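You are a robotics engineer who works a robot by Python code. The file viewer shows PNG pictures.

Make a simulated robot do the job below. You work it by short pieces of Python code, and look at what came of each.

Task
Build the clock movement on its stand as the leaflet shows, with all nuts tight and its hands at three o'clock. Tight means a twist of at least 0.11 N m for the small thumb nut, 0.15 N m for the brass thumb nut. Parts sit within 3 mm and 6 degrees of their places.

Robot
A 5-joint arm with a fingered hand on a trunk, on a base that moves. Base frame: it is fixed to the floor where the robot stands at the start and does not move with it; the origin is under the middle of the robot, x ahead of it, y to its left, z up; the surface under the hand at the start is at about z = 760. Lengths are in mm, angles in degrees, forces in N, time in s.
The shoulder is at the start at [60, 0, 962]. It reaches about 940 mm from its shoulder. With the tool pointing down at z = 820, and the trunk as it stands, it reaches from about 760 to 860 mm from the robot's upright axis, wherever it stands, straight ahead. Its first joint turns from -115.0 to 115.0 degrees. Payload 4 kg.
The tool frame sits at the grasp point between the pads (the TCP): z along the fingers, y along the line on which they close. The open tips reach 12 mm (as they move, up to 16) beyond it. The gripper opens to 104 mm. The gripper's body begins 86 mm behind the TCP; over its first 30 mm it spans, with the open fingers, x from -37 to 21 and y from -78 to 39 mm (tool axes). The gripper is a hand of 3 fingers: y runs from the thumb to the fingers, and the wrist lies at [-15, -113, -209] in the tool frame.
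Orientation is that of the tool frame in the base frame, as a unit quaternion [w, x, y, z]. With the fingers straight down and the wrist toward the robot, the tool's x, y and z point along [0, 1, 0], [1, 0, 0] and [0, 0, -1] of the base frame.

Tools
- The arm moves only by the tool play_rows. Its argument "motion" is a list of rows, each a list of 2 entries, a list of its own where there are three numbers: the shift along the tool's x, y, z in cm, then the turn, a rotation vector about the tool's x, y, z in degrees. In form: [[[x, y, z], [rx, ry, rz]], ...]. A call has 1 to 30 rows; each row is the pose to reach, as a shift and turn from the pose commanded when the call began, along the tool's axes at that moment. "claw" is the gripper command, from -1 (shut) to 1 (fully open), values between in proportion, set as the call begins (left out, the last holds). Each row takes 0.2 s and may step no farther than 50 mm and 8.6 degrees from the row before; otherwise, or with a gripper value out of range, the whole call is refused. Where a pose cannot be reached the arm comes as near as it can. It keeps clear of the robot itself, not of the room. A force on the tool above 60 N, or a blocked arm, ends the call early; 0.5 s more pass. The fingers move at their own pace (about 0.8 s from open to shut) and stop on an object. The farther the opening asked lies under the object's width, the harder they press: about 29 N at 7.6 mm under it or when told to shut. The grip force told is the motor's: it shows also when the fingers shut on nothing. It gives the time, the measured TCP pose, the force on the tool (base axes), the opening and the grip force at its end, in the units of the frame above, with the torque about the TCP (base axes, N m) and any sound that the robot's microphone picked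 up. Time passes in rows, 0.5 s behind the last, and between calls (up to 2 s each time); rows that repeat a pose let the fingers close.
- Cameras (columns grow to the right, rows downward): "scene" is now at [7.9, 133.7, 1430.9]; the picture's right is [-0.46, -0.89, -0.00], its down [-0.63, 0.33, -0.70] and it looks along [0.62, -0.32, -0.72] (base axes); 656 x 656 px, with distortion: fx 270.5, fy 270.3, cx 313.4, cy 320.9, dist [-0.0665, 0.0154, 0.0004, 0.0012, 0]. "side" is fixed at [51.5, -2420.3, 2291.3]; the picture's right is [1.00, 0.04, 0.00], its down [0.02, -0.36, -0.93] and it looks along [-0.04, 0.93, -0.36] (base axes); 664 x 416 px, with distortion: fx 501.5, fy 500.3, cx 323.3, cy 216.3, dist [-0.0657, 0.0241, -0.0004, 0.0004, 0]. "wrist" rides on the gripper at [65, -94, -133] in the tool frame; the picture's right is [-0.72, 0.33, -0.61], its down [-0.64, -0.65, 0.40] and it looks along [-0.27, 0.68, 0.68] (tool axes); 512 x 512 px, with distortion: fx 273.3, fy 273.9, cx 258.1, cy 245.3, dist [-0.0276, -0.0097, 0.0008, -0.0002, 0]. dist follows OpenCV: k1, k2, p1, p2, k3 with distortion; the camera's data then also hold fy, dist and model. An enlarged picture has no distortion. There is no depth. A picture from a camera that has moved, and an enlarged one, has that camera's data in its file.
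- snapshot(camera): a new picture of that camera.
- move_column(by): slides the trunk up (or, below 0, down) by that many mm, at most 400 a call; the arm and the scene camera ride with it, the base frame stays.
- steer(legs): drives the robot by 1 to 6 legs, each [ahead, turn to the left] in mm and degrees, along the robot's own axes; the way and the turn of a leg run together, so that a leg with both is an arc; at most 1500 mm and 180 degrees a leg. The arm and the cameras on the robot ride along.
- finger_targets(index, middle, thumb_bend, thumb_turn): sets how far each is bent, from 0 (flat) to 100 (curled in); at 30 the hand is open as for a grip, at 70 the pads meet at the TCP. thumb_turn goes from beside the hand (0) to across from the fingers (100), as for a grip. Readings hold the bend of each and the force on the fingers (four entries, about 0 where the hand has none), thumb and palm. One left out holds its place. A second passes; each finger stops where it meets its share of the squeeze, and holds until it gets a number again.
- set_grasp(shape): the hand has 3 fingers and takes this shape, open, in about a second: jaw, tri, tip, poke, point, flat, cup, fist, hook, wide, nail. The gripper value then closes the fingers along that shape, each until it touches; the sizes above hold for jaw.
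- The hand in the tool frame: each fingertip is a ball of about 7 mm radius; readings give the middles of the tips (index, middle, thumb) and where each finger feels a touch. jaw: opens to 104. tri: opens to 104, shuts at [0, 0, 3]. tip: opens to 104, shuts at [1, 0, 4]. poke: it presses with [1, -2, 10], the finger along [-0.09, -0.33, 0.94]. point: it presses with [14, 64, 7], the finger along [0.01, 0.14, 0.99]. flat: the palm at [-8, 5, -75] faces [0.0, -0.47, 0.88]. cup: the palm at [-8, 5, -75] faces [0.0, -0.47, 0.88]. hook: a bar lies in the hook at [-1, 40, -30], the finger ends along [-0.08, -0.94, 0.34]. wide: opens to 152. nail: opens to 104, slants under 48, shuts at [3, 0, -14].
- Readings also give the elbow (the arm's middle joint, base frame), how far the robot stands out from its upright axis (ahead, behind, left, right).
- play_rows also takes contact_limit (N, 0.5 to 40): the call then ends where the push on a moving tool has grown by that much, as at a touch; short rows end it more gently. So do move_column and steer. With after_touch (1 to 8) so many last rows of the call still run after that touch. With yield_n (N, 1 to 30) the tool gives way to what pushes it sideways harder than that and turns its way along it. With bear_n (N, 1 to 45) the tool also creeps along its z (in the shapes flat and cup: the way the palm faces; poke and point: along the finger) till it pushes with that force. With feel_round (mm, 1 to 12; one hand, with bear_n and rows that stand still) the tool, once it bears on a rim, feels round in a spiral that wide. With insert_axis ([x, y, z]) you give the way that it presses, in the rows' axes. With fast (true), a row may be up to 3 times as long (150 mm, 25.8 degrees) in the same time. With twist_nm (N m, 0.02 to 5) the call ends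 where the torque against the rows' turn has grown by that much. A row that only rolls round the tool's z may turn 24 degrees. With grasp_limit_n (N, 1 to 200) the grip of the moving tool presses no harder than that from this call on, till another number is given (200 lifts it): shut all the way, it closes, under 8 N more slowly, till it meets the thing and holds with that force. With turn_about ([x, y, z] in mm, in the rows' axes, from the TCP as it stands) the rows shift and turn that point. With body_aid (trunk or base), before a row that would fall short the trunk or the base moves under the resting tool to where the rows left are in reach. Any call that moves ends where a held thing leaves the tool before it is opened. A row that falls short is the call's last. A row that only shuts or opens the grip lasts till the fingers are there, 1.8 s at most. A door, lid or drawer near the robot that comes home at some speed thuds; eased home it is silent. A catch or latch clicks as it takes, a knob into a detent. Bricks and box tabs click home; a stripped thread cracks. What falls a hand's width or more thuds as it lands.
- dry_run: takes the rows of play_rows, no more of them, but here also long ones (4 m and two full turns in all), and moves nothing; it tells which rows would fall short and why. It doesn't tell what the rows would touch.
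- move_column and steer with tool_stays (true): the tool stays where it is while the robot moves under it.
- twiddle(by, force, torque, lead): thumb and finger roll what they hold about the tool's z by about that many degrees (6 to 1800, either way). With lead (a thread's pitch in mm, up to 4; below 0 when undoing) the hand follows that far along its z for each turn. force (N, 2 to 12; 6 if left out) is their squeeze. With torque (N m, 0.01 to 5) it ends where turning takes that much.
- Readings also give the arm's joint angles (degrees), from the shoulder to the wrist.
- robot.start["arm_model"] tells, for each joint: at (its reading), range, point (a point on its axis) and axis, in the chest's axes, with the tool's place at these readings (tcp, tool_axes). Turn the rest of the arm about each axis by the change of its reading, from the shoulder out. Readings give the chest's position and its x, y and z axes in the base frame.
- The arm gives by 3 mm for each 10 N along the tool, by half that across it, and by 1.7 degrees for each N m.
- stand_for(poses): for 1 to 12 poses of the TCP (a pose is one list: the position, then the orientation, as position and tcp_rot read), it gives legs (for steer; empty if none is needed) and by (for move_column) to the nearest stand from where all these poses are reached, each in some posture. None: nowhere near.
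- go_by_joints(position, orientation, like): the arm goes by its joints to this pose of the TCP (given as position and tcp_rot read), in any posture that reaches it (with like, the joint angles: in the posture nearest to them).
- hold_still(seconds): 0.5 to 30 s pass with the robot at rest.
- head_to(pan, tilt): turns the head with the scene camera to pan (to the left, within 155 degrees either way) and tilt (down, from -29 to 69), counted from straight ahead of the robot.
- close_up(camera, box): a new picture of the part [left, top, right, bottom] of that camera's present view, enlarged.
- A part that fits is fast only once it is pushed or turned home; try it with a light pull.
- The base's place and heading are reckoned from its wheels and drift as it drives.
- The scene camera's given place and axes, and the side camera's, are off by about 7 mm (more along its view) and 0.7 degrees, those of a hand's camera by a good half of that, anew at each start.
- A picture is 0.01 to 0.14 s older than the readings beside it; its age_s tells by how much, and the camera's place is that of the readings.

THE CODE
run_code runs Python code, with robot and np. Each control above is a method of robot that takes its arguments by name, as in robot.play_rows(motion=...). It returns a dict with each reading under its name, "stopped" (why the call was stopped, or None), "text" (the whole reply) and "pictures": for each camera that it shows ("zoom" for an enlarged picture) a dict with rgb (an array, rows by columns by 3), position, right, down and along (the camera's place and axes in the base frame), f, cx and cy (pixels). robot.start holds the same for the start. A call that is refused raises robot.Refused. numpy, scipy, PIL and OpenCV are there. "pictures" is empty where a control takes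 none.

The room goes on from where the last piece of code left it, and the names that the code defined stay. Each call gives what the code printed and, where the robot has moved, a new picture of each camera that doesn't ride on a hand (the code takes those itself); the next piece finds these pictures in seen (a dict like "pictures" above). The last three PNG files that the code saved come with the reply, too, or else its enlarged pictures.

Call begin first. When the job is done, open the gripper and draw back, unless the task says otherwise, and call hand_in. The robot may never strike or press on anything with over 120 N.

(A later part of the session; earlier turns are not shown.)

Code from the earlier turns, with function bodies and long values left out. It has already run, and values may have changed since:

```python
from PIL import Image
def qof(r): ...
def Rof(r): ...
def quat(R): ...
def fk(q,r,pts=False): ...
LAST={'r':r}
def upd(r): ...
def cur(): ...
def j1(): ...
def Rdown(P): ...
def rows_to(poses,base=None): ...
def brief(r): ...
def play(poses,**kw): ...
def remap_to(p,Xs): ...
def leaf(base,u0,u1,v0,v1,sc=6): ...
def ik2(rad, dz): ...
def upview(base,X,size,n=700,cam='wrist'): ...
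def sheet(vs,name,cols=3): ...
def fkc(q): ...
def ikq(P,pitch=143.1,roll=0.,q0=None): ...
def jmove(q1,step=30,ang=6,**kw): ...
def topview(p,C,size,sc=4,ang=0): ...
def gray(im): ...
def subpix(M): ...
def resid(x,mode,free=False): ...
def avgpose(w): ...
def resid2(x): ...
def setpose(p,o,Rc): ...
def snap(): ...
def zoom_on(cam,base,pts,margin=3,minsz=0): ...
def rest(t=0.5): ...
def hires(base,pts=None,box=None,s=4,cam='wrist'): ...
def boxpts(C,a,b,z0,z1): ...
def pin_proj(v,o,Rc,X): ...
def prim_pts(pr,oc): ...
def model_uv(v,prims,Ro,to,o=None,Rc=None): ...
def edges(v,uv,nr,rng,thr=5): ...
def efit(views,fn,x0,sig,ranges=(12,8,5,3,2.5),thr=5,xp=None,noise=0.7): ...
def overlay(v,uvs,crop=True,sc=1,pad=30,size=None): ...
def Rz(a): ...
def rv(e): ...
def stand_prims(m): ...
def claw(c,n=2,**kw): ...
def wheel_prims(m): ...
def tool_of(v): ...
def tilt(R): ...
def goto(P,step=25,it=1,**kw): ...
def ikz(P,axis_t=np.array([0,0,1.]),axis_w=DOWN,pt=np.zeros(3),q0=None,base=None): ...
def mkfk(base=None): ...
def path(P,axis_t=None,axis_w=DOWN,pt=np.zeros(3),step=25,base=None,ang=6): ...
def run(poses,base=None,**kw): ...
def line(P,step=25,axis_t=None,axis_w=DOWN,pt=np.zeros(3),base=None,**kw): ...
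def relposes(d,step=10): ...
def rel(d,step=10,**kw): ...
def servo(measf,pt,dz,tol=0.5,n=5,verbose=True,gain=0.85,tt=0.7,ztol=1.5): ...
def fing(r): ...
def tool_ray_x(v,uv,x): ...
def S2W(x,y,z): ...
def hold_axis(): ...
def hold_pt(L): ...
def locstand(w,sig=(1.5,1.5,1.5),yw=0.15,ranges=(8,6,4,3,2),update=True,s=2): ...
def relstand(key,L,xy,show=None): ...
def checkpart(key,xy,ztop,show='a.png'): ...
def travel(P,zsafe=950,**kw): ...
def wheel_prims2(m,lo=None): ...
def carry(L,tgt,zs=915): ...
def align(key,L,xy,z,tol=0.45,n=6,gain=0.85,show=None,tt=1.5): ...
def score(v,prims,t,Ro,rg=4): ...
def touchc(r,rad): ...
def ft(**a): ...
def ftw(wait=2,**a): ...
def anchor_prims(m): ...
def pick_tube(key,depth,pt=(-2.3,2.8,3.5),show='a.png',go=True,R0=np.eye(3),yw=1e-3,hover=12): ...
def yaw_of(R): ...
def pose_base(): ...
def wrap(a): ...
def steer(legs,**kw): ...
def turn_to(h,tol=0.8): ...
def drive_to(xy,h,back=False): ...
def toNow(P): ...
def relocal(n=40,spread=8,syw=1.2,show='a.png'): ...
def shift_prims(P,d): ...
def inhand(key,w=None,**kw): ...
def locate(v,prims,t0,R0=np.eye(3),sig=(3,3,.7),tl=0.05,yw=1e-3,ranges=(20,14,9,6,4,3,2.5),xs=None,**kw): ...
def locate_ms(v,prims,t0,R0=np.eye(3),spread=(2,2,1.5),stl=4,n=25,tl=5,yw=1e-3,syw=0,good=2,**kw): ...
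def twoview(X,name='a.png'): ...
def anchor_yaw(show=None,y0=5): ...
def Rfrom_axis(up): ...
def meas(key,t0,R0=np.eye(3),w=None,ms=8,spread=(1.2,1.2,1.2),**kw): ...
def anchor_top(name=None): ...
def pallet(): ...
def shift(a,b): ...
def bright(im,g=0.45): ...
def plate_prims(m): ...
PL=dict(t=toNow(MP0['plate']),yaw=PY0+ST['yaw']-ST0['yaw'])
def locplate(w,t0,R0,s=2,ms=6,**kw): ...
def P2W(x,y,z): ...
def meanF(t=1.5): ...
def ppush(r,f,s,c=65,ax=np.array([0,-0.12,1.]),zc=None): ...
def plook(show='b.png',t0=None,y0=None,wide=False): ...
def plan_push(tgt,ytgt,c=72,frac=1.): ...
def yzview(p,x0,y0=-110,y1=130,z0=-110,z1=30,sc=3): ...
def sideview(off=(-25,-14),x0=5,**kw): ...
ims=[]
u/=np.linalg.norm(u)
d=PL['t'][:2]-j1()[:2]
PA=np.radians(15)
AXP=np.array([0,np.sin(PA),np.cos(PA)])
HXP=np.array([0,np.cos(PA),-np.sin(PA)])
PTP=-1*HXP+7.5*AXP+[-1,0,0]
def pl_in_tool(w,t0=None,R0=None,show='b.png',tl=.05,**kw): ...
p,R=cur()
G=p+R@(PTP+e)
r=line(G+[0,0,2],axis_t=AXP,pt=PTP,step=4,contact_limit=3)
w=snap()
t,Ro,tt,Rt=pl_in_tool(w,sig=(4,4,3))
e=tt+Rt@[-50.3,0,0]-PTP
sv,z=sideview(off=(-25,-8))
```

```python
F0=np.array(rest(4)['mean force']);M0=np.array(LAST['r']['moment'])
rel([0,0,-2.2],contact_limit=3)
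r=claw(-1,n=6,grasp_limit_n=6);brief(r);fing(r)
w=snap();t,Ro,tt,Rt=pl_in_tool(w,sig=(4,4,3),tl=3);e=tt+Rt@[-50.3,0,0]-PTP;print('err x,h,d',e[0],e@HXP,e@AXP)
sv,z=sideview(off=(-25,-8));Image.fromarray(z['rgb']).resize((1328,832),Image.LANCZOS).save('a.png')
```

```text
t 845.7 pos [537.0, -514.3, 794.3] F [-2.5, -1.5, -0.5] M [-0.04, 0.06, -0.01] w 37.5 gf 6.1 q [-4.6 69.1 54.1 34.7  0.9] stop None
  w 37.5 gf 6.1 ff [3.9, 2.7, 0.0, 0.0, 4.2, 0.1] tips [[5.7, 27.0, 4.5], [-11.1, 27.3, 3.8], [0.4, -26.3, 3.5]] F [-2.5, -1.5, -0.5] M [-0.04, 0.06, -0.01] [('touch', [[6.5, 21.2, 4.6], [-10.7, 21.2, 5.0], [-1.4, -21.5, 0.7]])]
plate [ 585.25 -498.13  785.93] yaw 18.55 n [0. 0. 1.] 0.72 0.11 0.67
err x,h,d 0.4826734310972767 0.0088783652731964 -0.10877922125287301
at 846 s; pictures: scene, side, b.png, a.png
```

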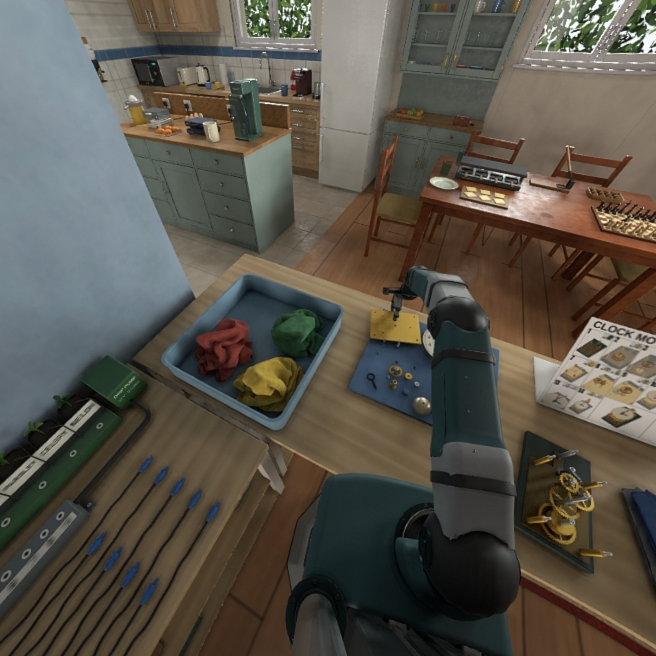

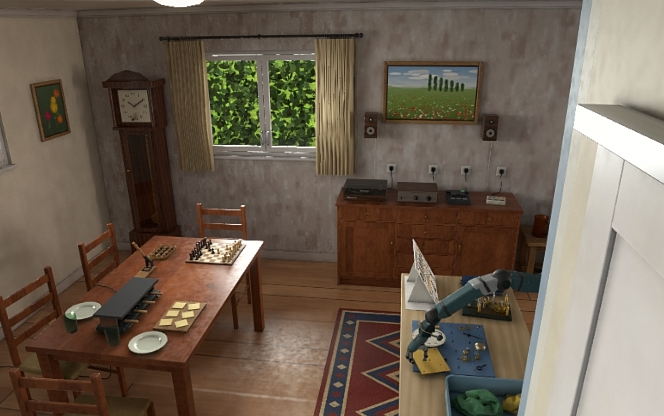

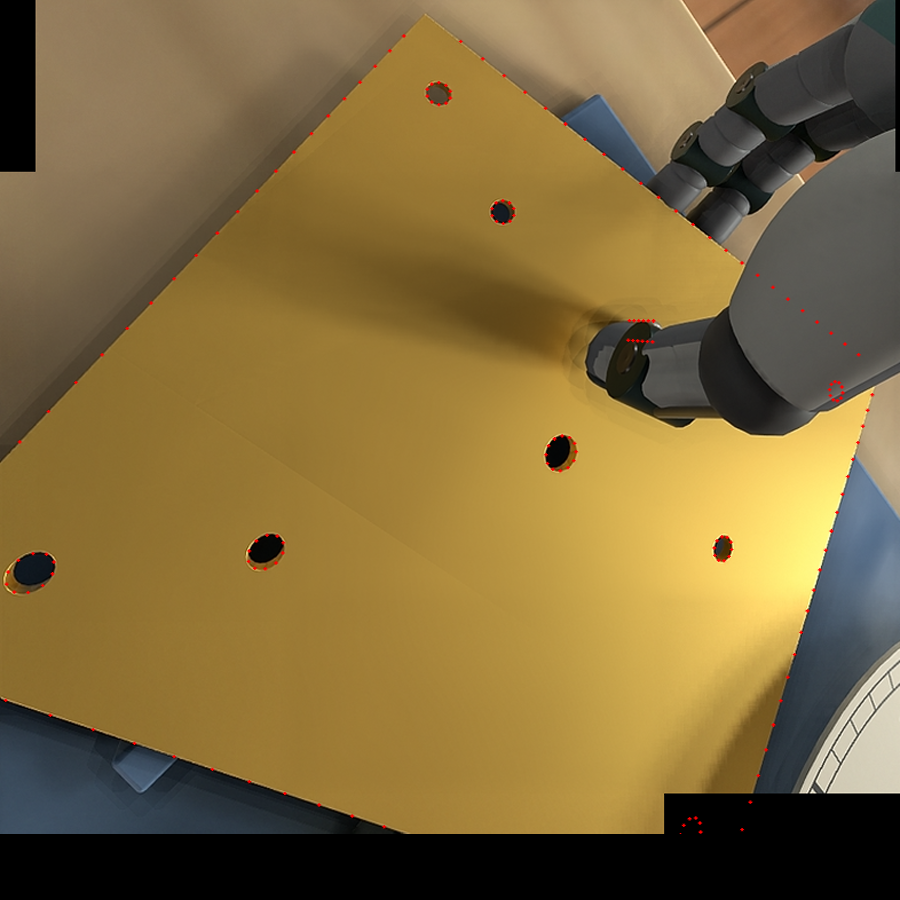

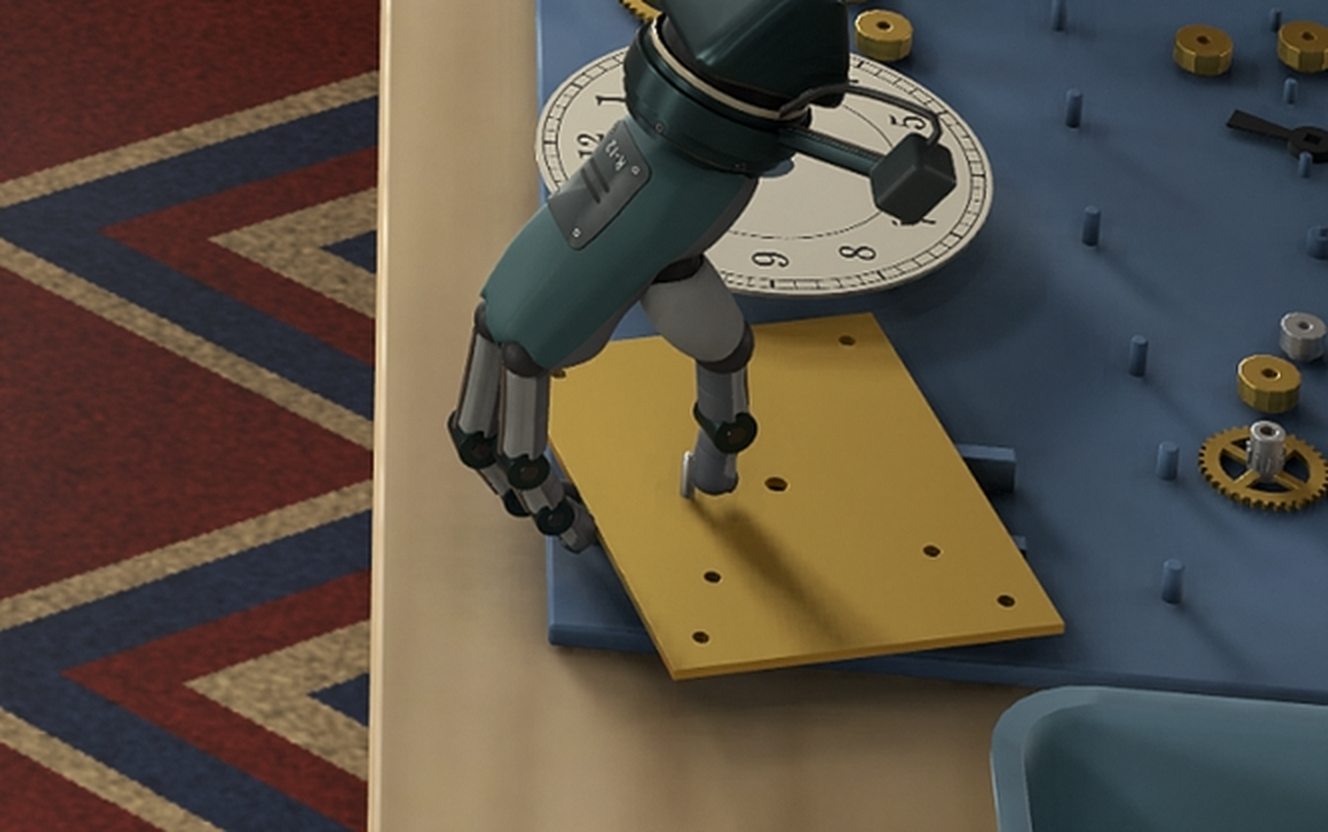

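```python
r=claw(-1,n=6,grasp_limit_n=200);brief(r);fing(r)
for k in range(2):
    r=rel([0,0,3],step=1);r=rest(3);print(np.array(r['mean force'])-F0);fing(r)
    w=snap();t,Ro,tt,Rt=pl_in_tool(w,t0=t,R0=Ro,sig=(4,4,4),tl=4);e=tt+Rt@[-50.3,0,0]-PTP;print('err x,h,d',e[0],e@HXP,e@AXP,'n in tool',-Rt[:,2])
sv,z=sideview(off=(-25,-8));Image.fromarray(z['rgb']).resize((1328,832),Image.LANCZOS).save('a.png')
```

```text
t 846.9 pos [534.9, -514.6, 795.0] F [-6.8, -2.2, 0.5] M [-0.01, 0.09, 0.05] w 18.1 gf 29.0 q [-4.6 69.3 53.4 35.   0.8] stop stopped in row 4: the held thing left the tool; the commanded pose is now the measured one
  w 18.1 gf 29.0 ff [0.1, 6.6, 0.0, 0.0, 0.1, 0.0] tips [[5.5, 8.4, 0.6], [-11.5, 17.0, 3.3], [0.9, 3.1, -5.0]] F [-6.8, -2.2, 0.5] M [-0.01, 0.09, 0.05] [('touch', [None, [-6.4, 14.8, 9.7], None])]
[-5.9  -0.49 -2.43]
  w 17.5 gf 29.1 ff [0.0, 5.9, 0.1, 0.0, 0.1, 0.0] tips [[6.1, 9.0, 1.3], [-10.8, 18.0, 2.7], [0.9, 3.1, -5.0]] F [-6.4, -0.4, -2.4] M [-0.05, 0.03, -0.02] [('touch', [None, [-7.3, 16.3, 11.9], None])]
plate [ 583.6  -492.84  782.  ] yaw 20.67 n [0.07 0.   1.  ] 0.17 0.16 0.15
err x,h,d -1.9961998837064971 -1.409580477070915 3.946561848524965 n in tool [-0.02  0.32  0.95]
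[ 0.11  0.09 -0.13]
  w 0.2 gf 29.5 ff [0.1, 0.1, 0.0, 0.0, 0.1, 0.0] tips [[6.2, 0.1, 0.9], [-11.0, -1.5, -0.1], [-0.4, 10.7, -3.0]] F [0.2, -0.3, 0.2] M [0.02, 0.02, -0.05] []
plate [ 583.96 -493.47  782.27] yaw 21.12 n [ 0.01 -0.04  1.  ] 0.25 0.05 0.24
err x,h,d -1.884467404249012 -0.8626223397834358 10.006532802026976 n in tool [-0.04  0.26  0.96]
at 858 s; pictures: scene, side, b.png, a.png
```

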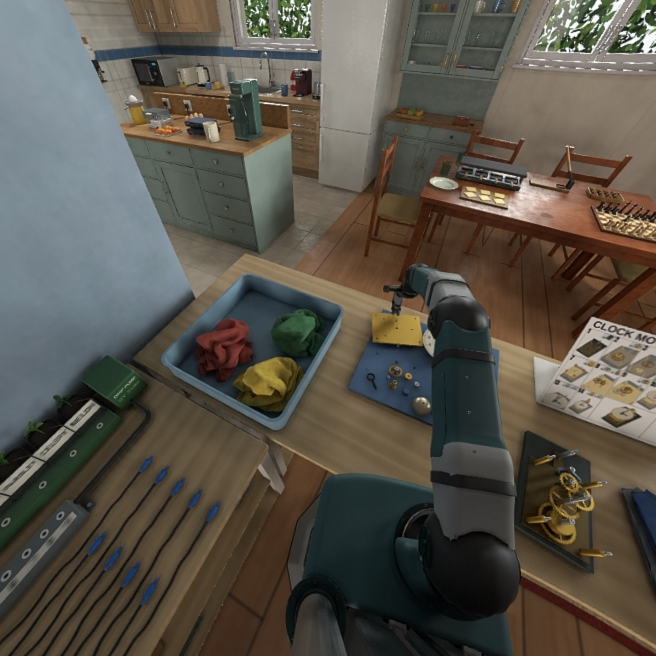

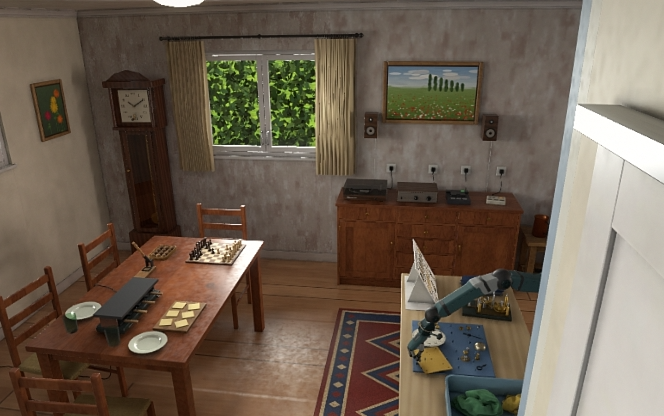

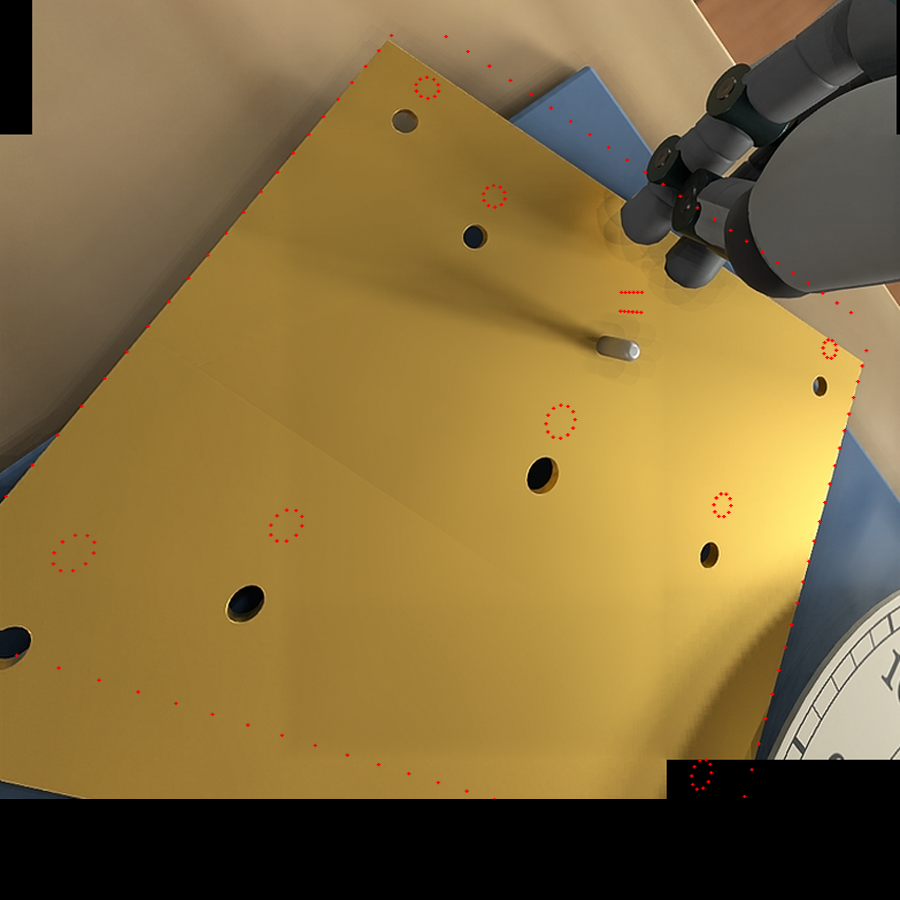

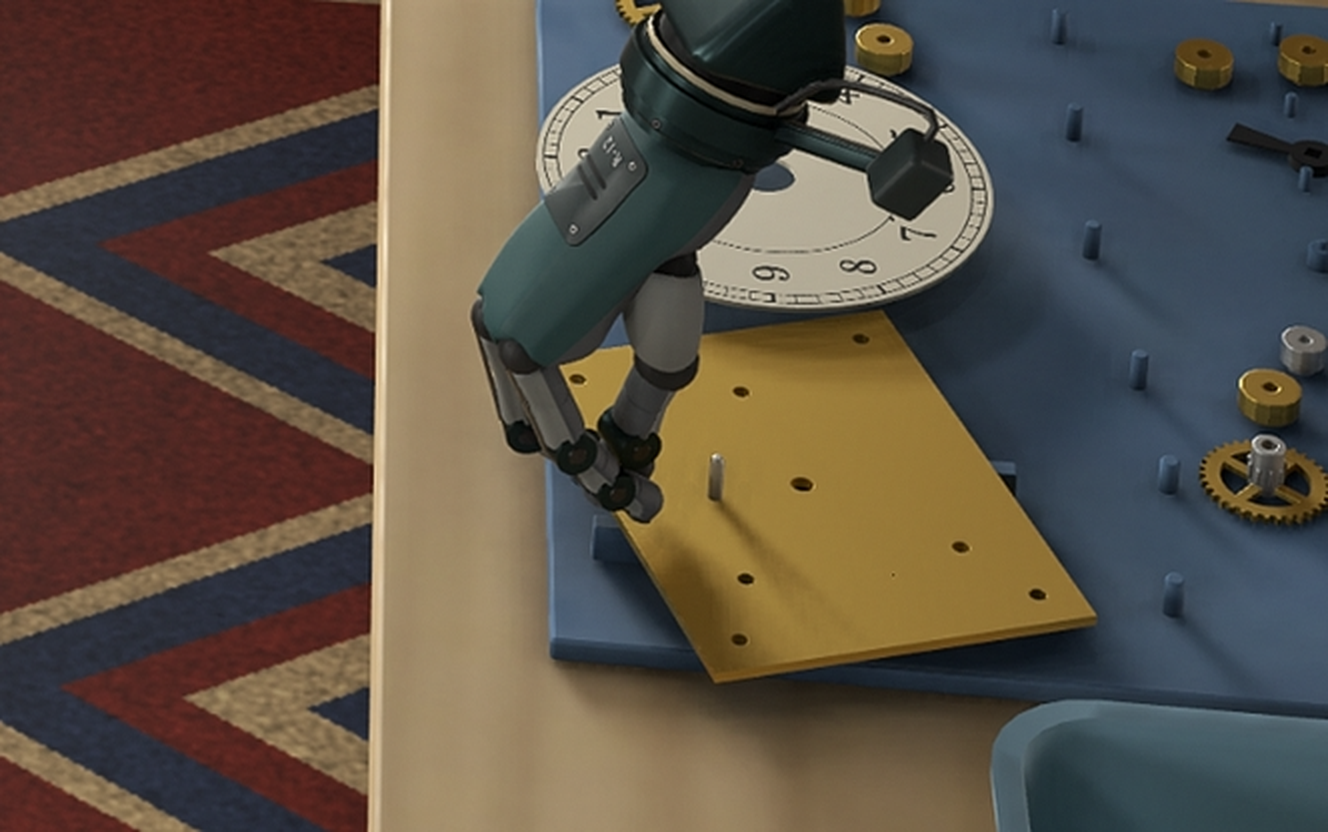

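```python
rel([0,0,50]);upd(robot.set_grasp(shape='poke'))
w=plook(t0=np.array([597,-490,785.3]),y0=21,wide=True)
d=PL['t'][:2]-j1()[:2];print(np.linalg.norm(d),np.degrees(np.arctan2(d[1],d[0]))+180)
plan_push((584.7,-498),17.0)
```

```text
plate [ 593.39 -488.87  784.36] 21.058294629426722 0.89 0.09 0.86
637.4108558152677 17.90809735324757
plan 6.559161553669377 [-0.89 -0.46] 15.492896379390654
at 863 s; pictures: scene, side, b.png
```

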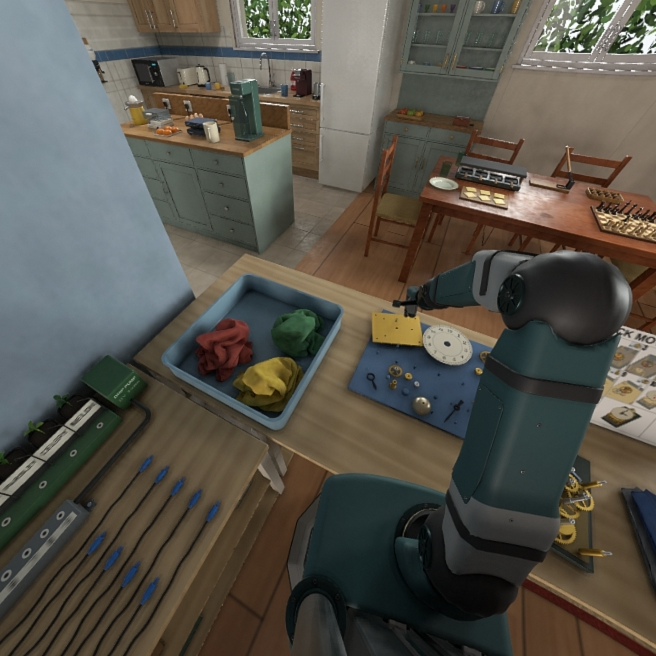

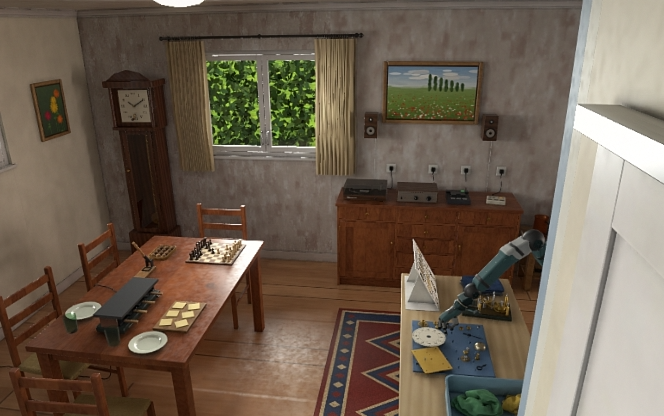

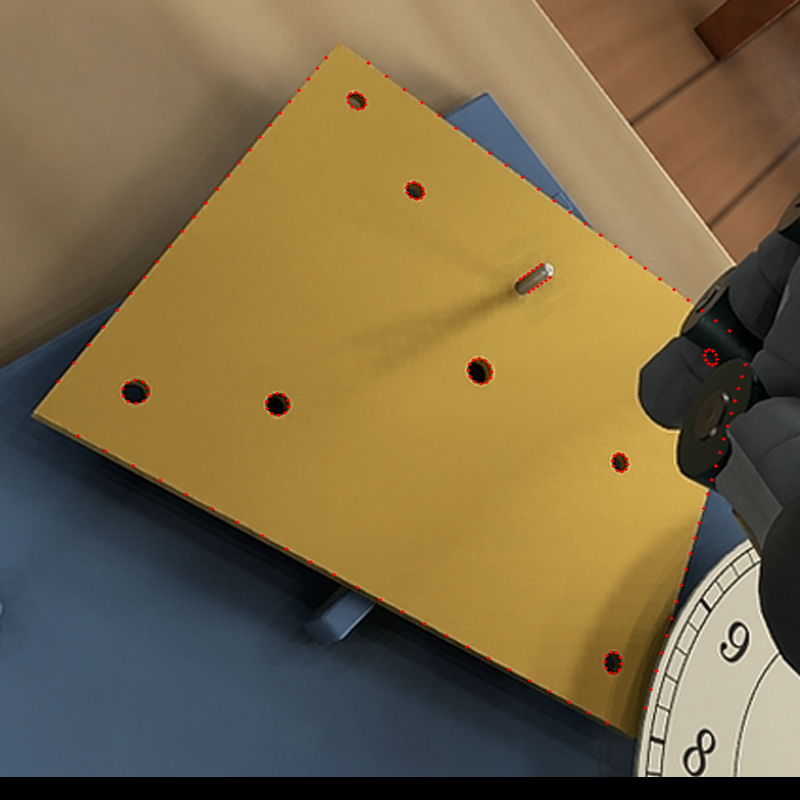

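```python
o=ppush((70,-15),(-0.94,-0.34),12,c=72)
w=plook(t0=o[0],y0=o[1],wide=True)
line([700,-440,900])
ims=[]
for sh,cs in (('jaw',(1,)),('tri',(1,)),('wide',(0.4,0.83))):
    upd(robot.set_grasp(shape=sh))
    for c in cs:
        r=claw(c,n=5);print(sh,c,r['grip_width'],r['bend'],r['fingertips'])
        w=snap();sv,z=sideview(off=(-28,-8));ims.append(np.hstack([yzview(w,7),sv]))
Image.fromarray(np.vstack(ims)).save('a.png')
```

```text
t 867.5 pos [664.2, -484.3, 786.9] F [2.3, 0.5, 0.3] M [0.03, -0.03, -0.01] w 0.2 gf 0.1 q [ -5.5  48.3 111.3 -23.4   0.5] stop None
pred [ 586.77 -494.27] 17.285001476344842
plate [ 585.15 -492.03  785.55] 15.91691176909338 0.91 0.1 0.89
jaw 1 96.5 [31.0, 30.0, 35.0, 97.0] [[6.5, 56.7, 2.8], [-11.4, 59.1, 4.1], [0.1, -59.0, 0.6]]
tri 1 96.6 [32.0, 30.0, 35.0, 97.0] [[7.8, 55.0, 4.2], [-8.5, 59.6, 3.8], [0.1, -59.0, 0.6]]
wide 0.4 105.6 [31.0, 29.0, 29.0, 97.0] [[6.0, 60.0, 2.1], [-10.8, 59.6, 4.3], [0.4, -61.4, 1.2]]
wide 0.83 138.6 [19.0, 20.0, 0.0, 100.0] [[5.5, 76.3, -7.9], [-10.7, 76.6, -7.5], [-0.2, -78.7, -8.3]]
at 881 s; pictures: scene, side, b.png, a.png
```

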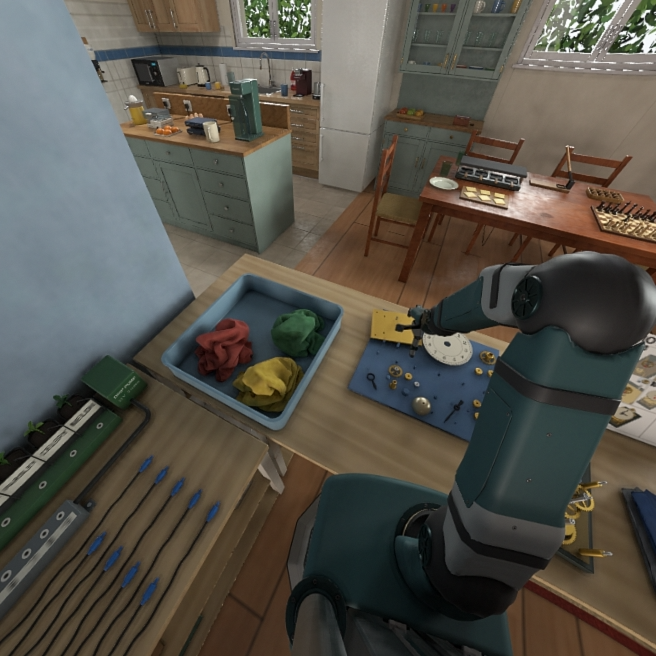

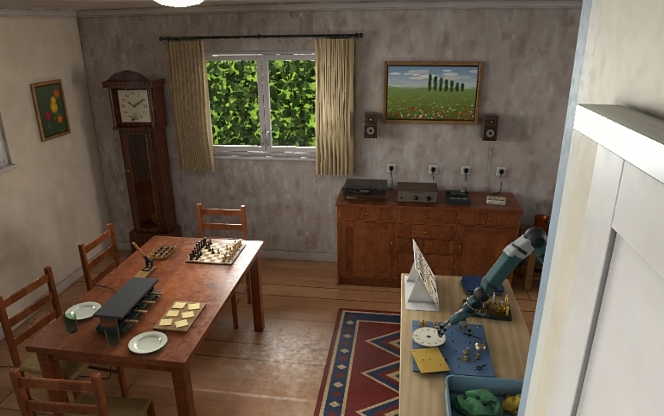

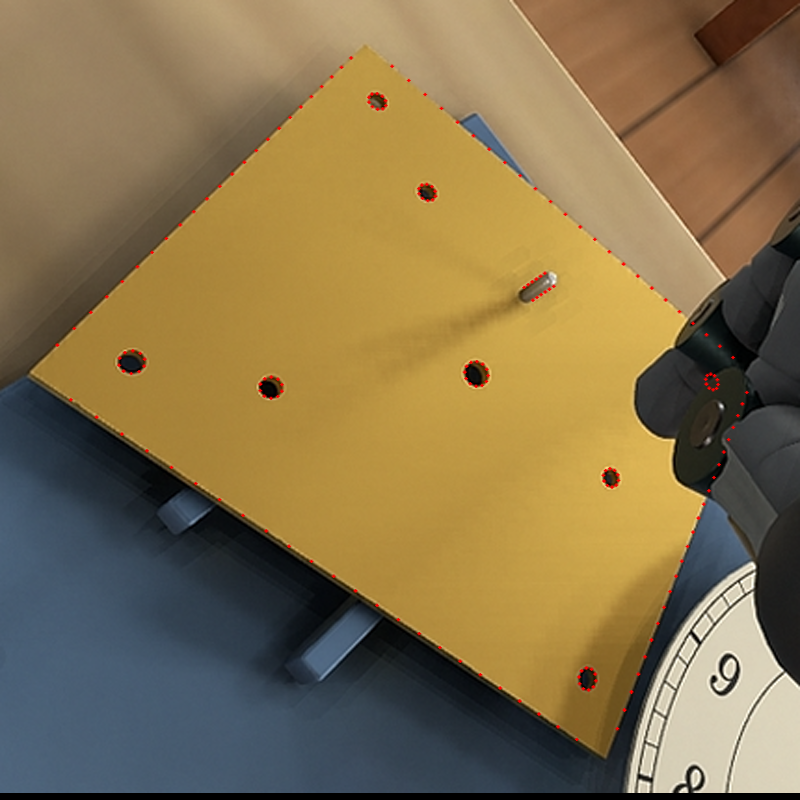

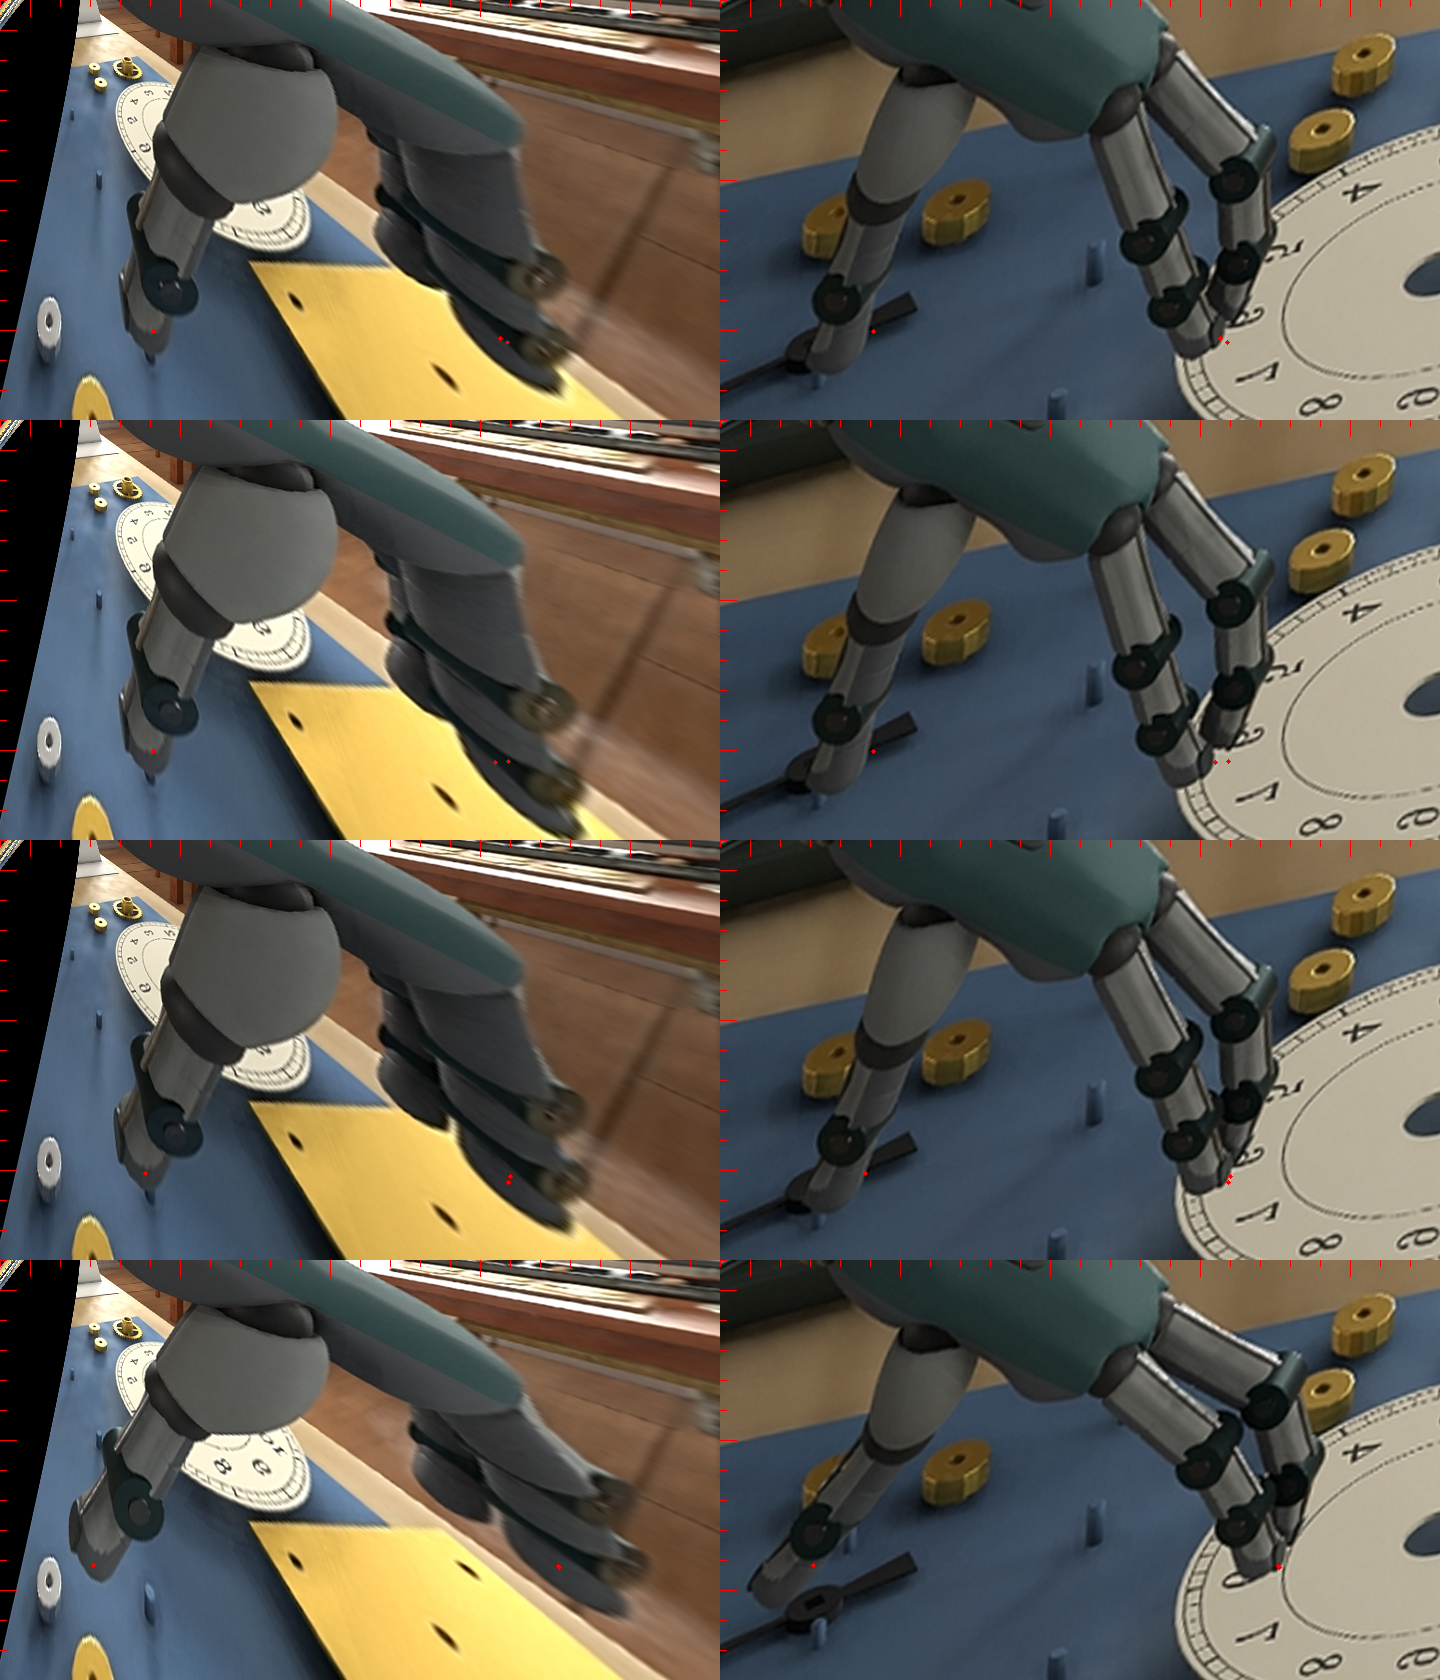

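```python
upd(robot.set_grasp(shape='poke'));r=rest(3);tip=np.array(r['fingertips'][0]);print(tip)
a=np.radians(-38);ax=np.array([0,np.sin(a),np.cos(a)])
G=PL['t']+Rz(PL['yaw'])@[-5,0,0]
line(G+[0,0,80],axis_t=ax,pt=tip)
line(G+[0,0,25],axis_t=ax,pt=tip,step=10,contact_limit=2)
F0=np.array(rest(5)['mean force']);print(F0)
r=line(G+[0,0,2],axis_t=ax,pt=tip,step=1.5,contact_limit=2.5)
def rep(n=4):
    r=rest(n);f=np.array(r['mean force'])-F0;print(f.round(2),'mu %.2f'%(np.hypot(*f[:2])/max(f[2],.01)),r['position'],r['fingertips'][0],r.get('touch'))
rep()
ex=cur()[1][:,0]
for k in range(5):
    rel(ex*1.5,step=.5);rep(3)
upd(robot.hold_still(seconds=5));rep()
rel([0,0,40])
```

```text
[ 1.7 -1.2  3.1]
[ 0.09 -0.1  -0.05]
STOP: stopped in row 15: the force on the tool changed by as much as was asked; the commanded pose now lies on the row's line, as far along as the tool got
[-0.23  0.01  0.77] mu 0.30 [579.3, -492.1, 795.6] [2.0, 0.8, 3.3] [[1.8, -3.0, 8.1], None, None]
[-0.33 -0.18  2.04] mu 0.18 [579.3, -493.0, 797.0] [2.3, -5.3, 0.0] [[6.9, -6.1, 8.2], None, None]
[ 0.35 -0.54  4.94] mu 0.13 [581.9, -496.1, 796.5] [2.2, -6.9, 0.4] [[5.9, -6.1, 6.6], None, None]
[0.13 1.6  5.05] mu 0.32 [581.5, -495.6, 796.1] [2.2, -6.9, 0.4] [[5.3, -6.9, 6.8], None, None]
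[ 1.35 -0.36  4.26] mu 0.33 [580.8, -497.1, 794.7] [1.7, -1.4, 3.4] [[2.9, -4.8, 7.1], None, None]
[-0.31 -0.05  1.7 ] mu 0.18 [581.7, -498.5, 793.8] [2.8, 0.9, 2.6] [[1.6, -3.1, 7.9], None, None]
[-0.41  0.11  1.79] mu 0.24 [581.8, -498.5, 793.8] [2.8, 0.9, 2.6] [[2.0, -3.6, 8.2], None, None]
at 934 s; pictures: scene, side
```

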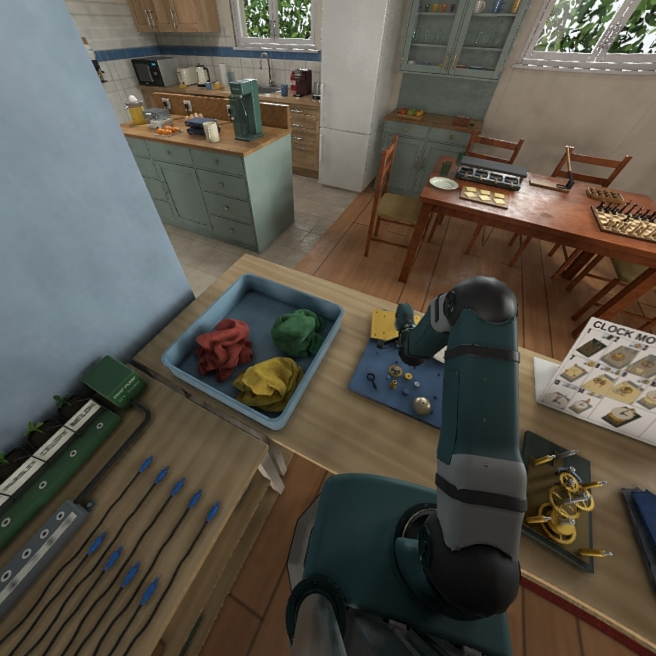

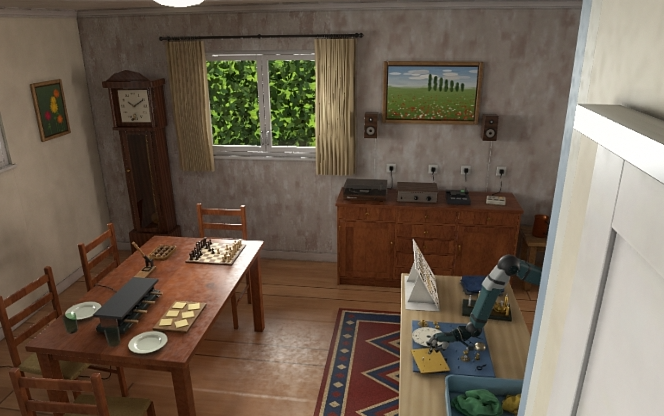

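```python
w=plook(wide=True,show=None)
o=ppush((-15,90),(0,-1),8,c=72)
w=plook(t0=o[0],y0=o[1],wide=True)
print(np.degrees(np.arctan2(cur()[1][1,1],cur()[1][0,1]))+180)
```

```text
plate [ 586.03 -492.53  785.93] 15.90519127601335 0.92 0.09 0.89
t 941.4 pos [544.8, -410.3, 785.5] F [-0.3, 2.2, 0.5] M [-0.03, 0.01, 0.01] w 0.1 gf 0.0 q [  3.5  57.3  88.9 -10.    0.1] stop None
pred [ 588.13 -499.63] 17.133528392099304
plate [ 588.18 -499.36  786.24] 18.871448403296558 0.92 0.1 0.89
16.99346750737371
at 946 s; pictures: scene, side, b.png
```

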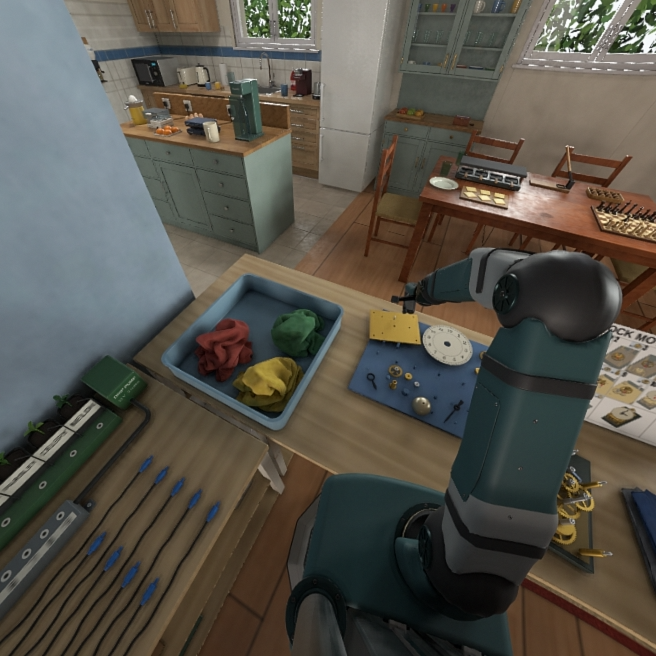

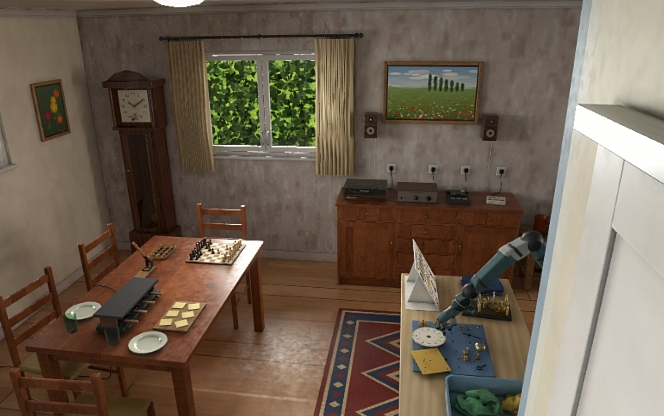

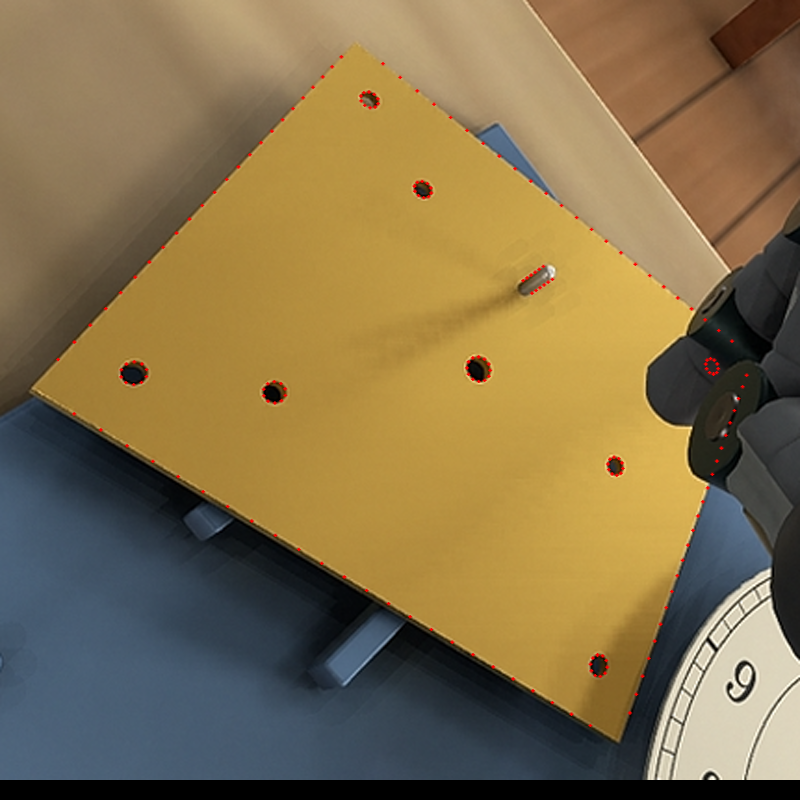

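```python
upd(robot.set_grasp(shape='wide'));claw(1,n=4)
PG=np.array([-1.3,-1.5,-11.5])
line(PL['t']+[0,0,50],pt=PG)
line(PL['t']+[0,0,14],pt=PG,step=8,contact_limit=3)
w=snap();t,Ro,tt,Rt=pl_in_tool(w,sig=(4,4,3));e=tt-PG;print(e)
p,R=cur();G=p+R@tt
F0=np.array(rest(4)['mean force'])
r=line(G,pt=PG,step=3,contact_limit=3);brief(r)
for g in (5,10,16):
    r=claw(-1,n=5,grasp_limit_n=g);fing(r)
    if r['stopped']: print(r['stopped']);break
    if r['grip_width']<125: break
w=snap();t,Ro,tt,Rt=pl_in_tool(w,t0=t,sig=(4,4,3),tl=3);print(tt-PG)
sv,z=sideview(off=(-28,-8));Image.fromarray(z['rgb']).resize((1328,832),Image.LANCZOS).save('a.png')
```

```text
plate [ 587.43 -499.71  784.96] yaw 18.88 n [-0. -0.  1.] 0.8 0.18 0.76
[-0.06 -1.39 12.  ]
t 957.2 pos [587.4, -501.8, 773.5] F [0.0, 0.4, -0.6] M [0.01, -0.05, 0.01] w 151.3 gf 0.1 q [-4.9 57.3 88.  -2.3  0.3] stop None
  w 141.0 gf 5.0 ff [3.3, 2.0, 0.1, 0.0, 2.6, 0.0] tips [[5.6, 74.0, -6.9], [-10.8, 72.8, -4.6], [0.2, -80.8, -12.3]] F [-3.3, -0.2, 1.2] M [0.05, -0.14, 0.0] [('touch', [[6.9, 67.6, -13.0], [-11.1, 68.3, -9.0], [-0.7, -72.0, -11.6]])]
  w 138.7 gf 10.1 ff [6.7, 4.5, 0.1, 0.0, 7.6, 0.0] tips [[6.4, 72.9, -7.4], [-11.8, 71.9, -4.8], [0.6, -79.8, -12.0]] F [-4.9, -0.1, 3.0] M [0.04, -0.35, -0.01] [('touch', [[6.1, 66.8, -12.2], [-11.6, 68.3, -8.2], [0.5, -73.5, -10.8]])]
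  w 136.9 gf 15.8 ff [8.5, 6.2, 0.1, 0.1, 10.6, 0.1] tips [[6.1, 72.0, -4.4], [-10.8, 69.2, -3.5], [-0.4, -78.4, -12.6]] F [-4.4, -1.5, 5.9] M [0.09, -0.45, 0.0] [('touch', [[6.3, 66.5, -10.2], [-10.6, 67.7, -7.7], [-0.6, -74.4, -8.7]])]
plate [ 589.15 -498.98  785.78] yaw 18.82 n [-0.  0.  1.] 0.78 0.17 0.72
[-0.57 -2.11  2.8 ]
at 961 s; pictures: scene, side, b.png, a.png
```

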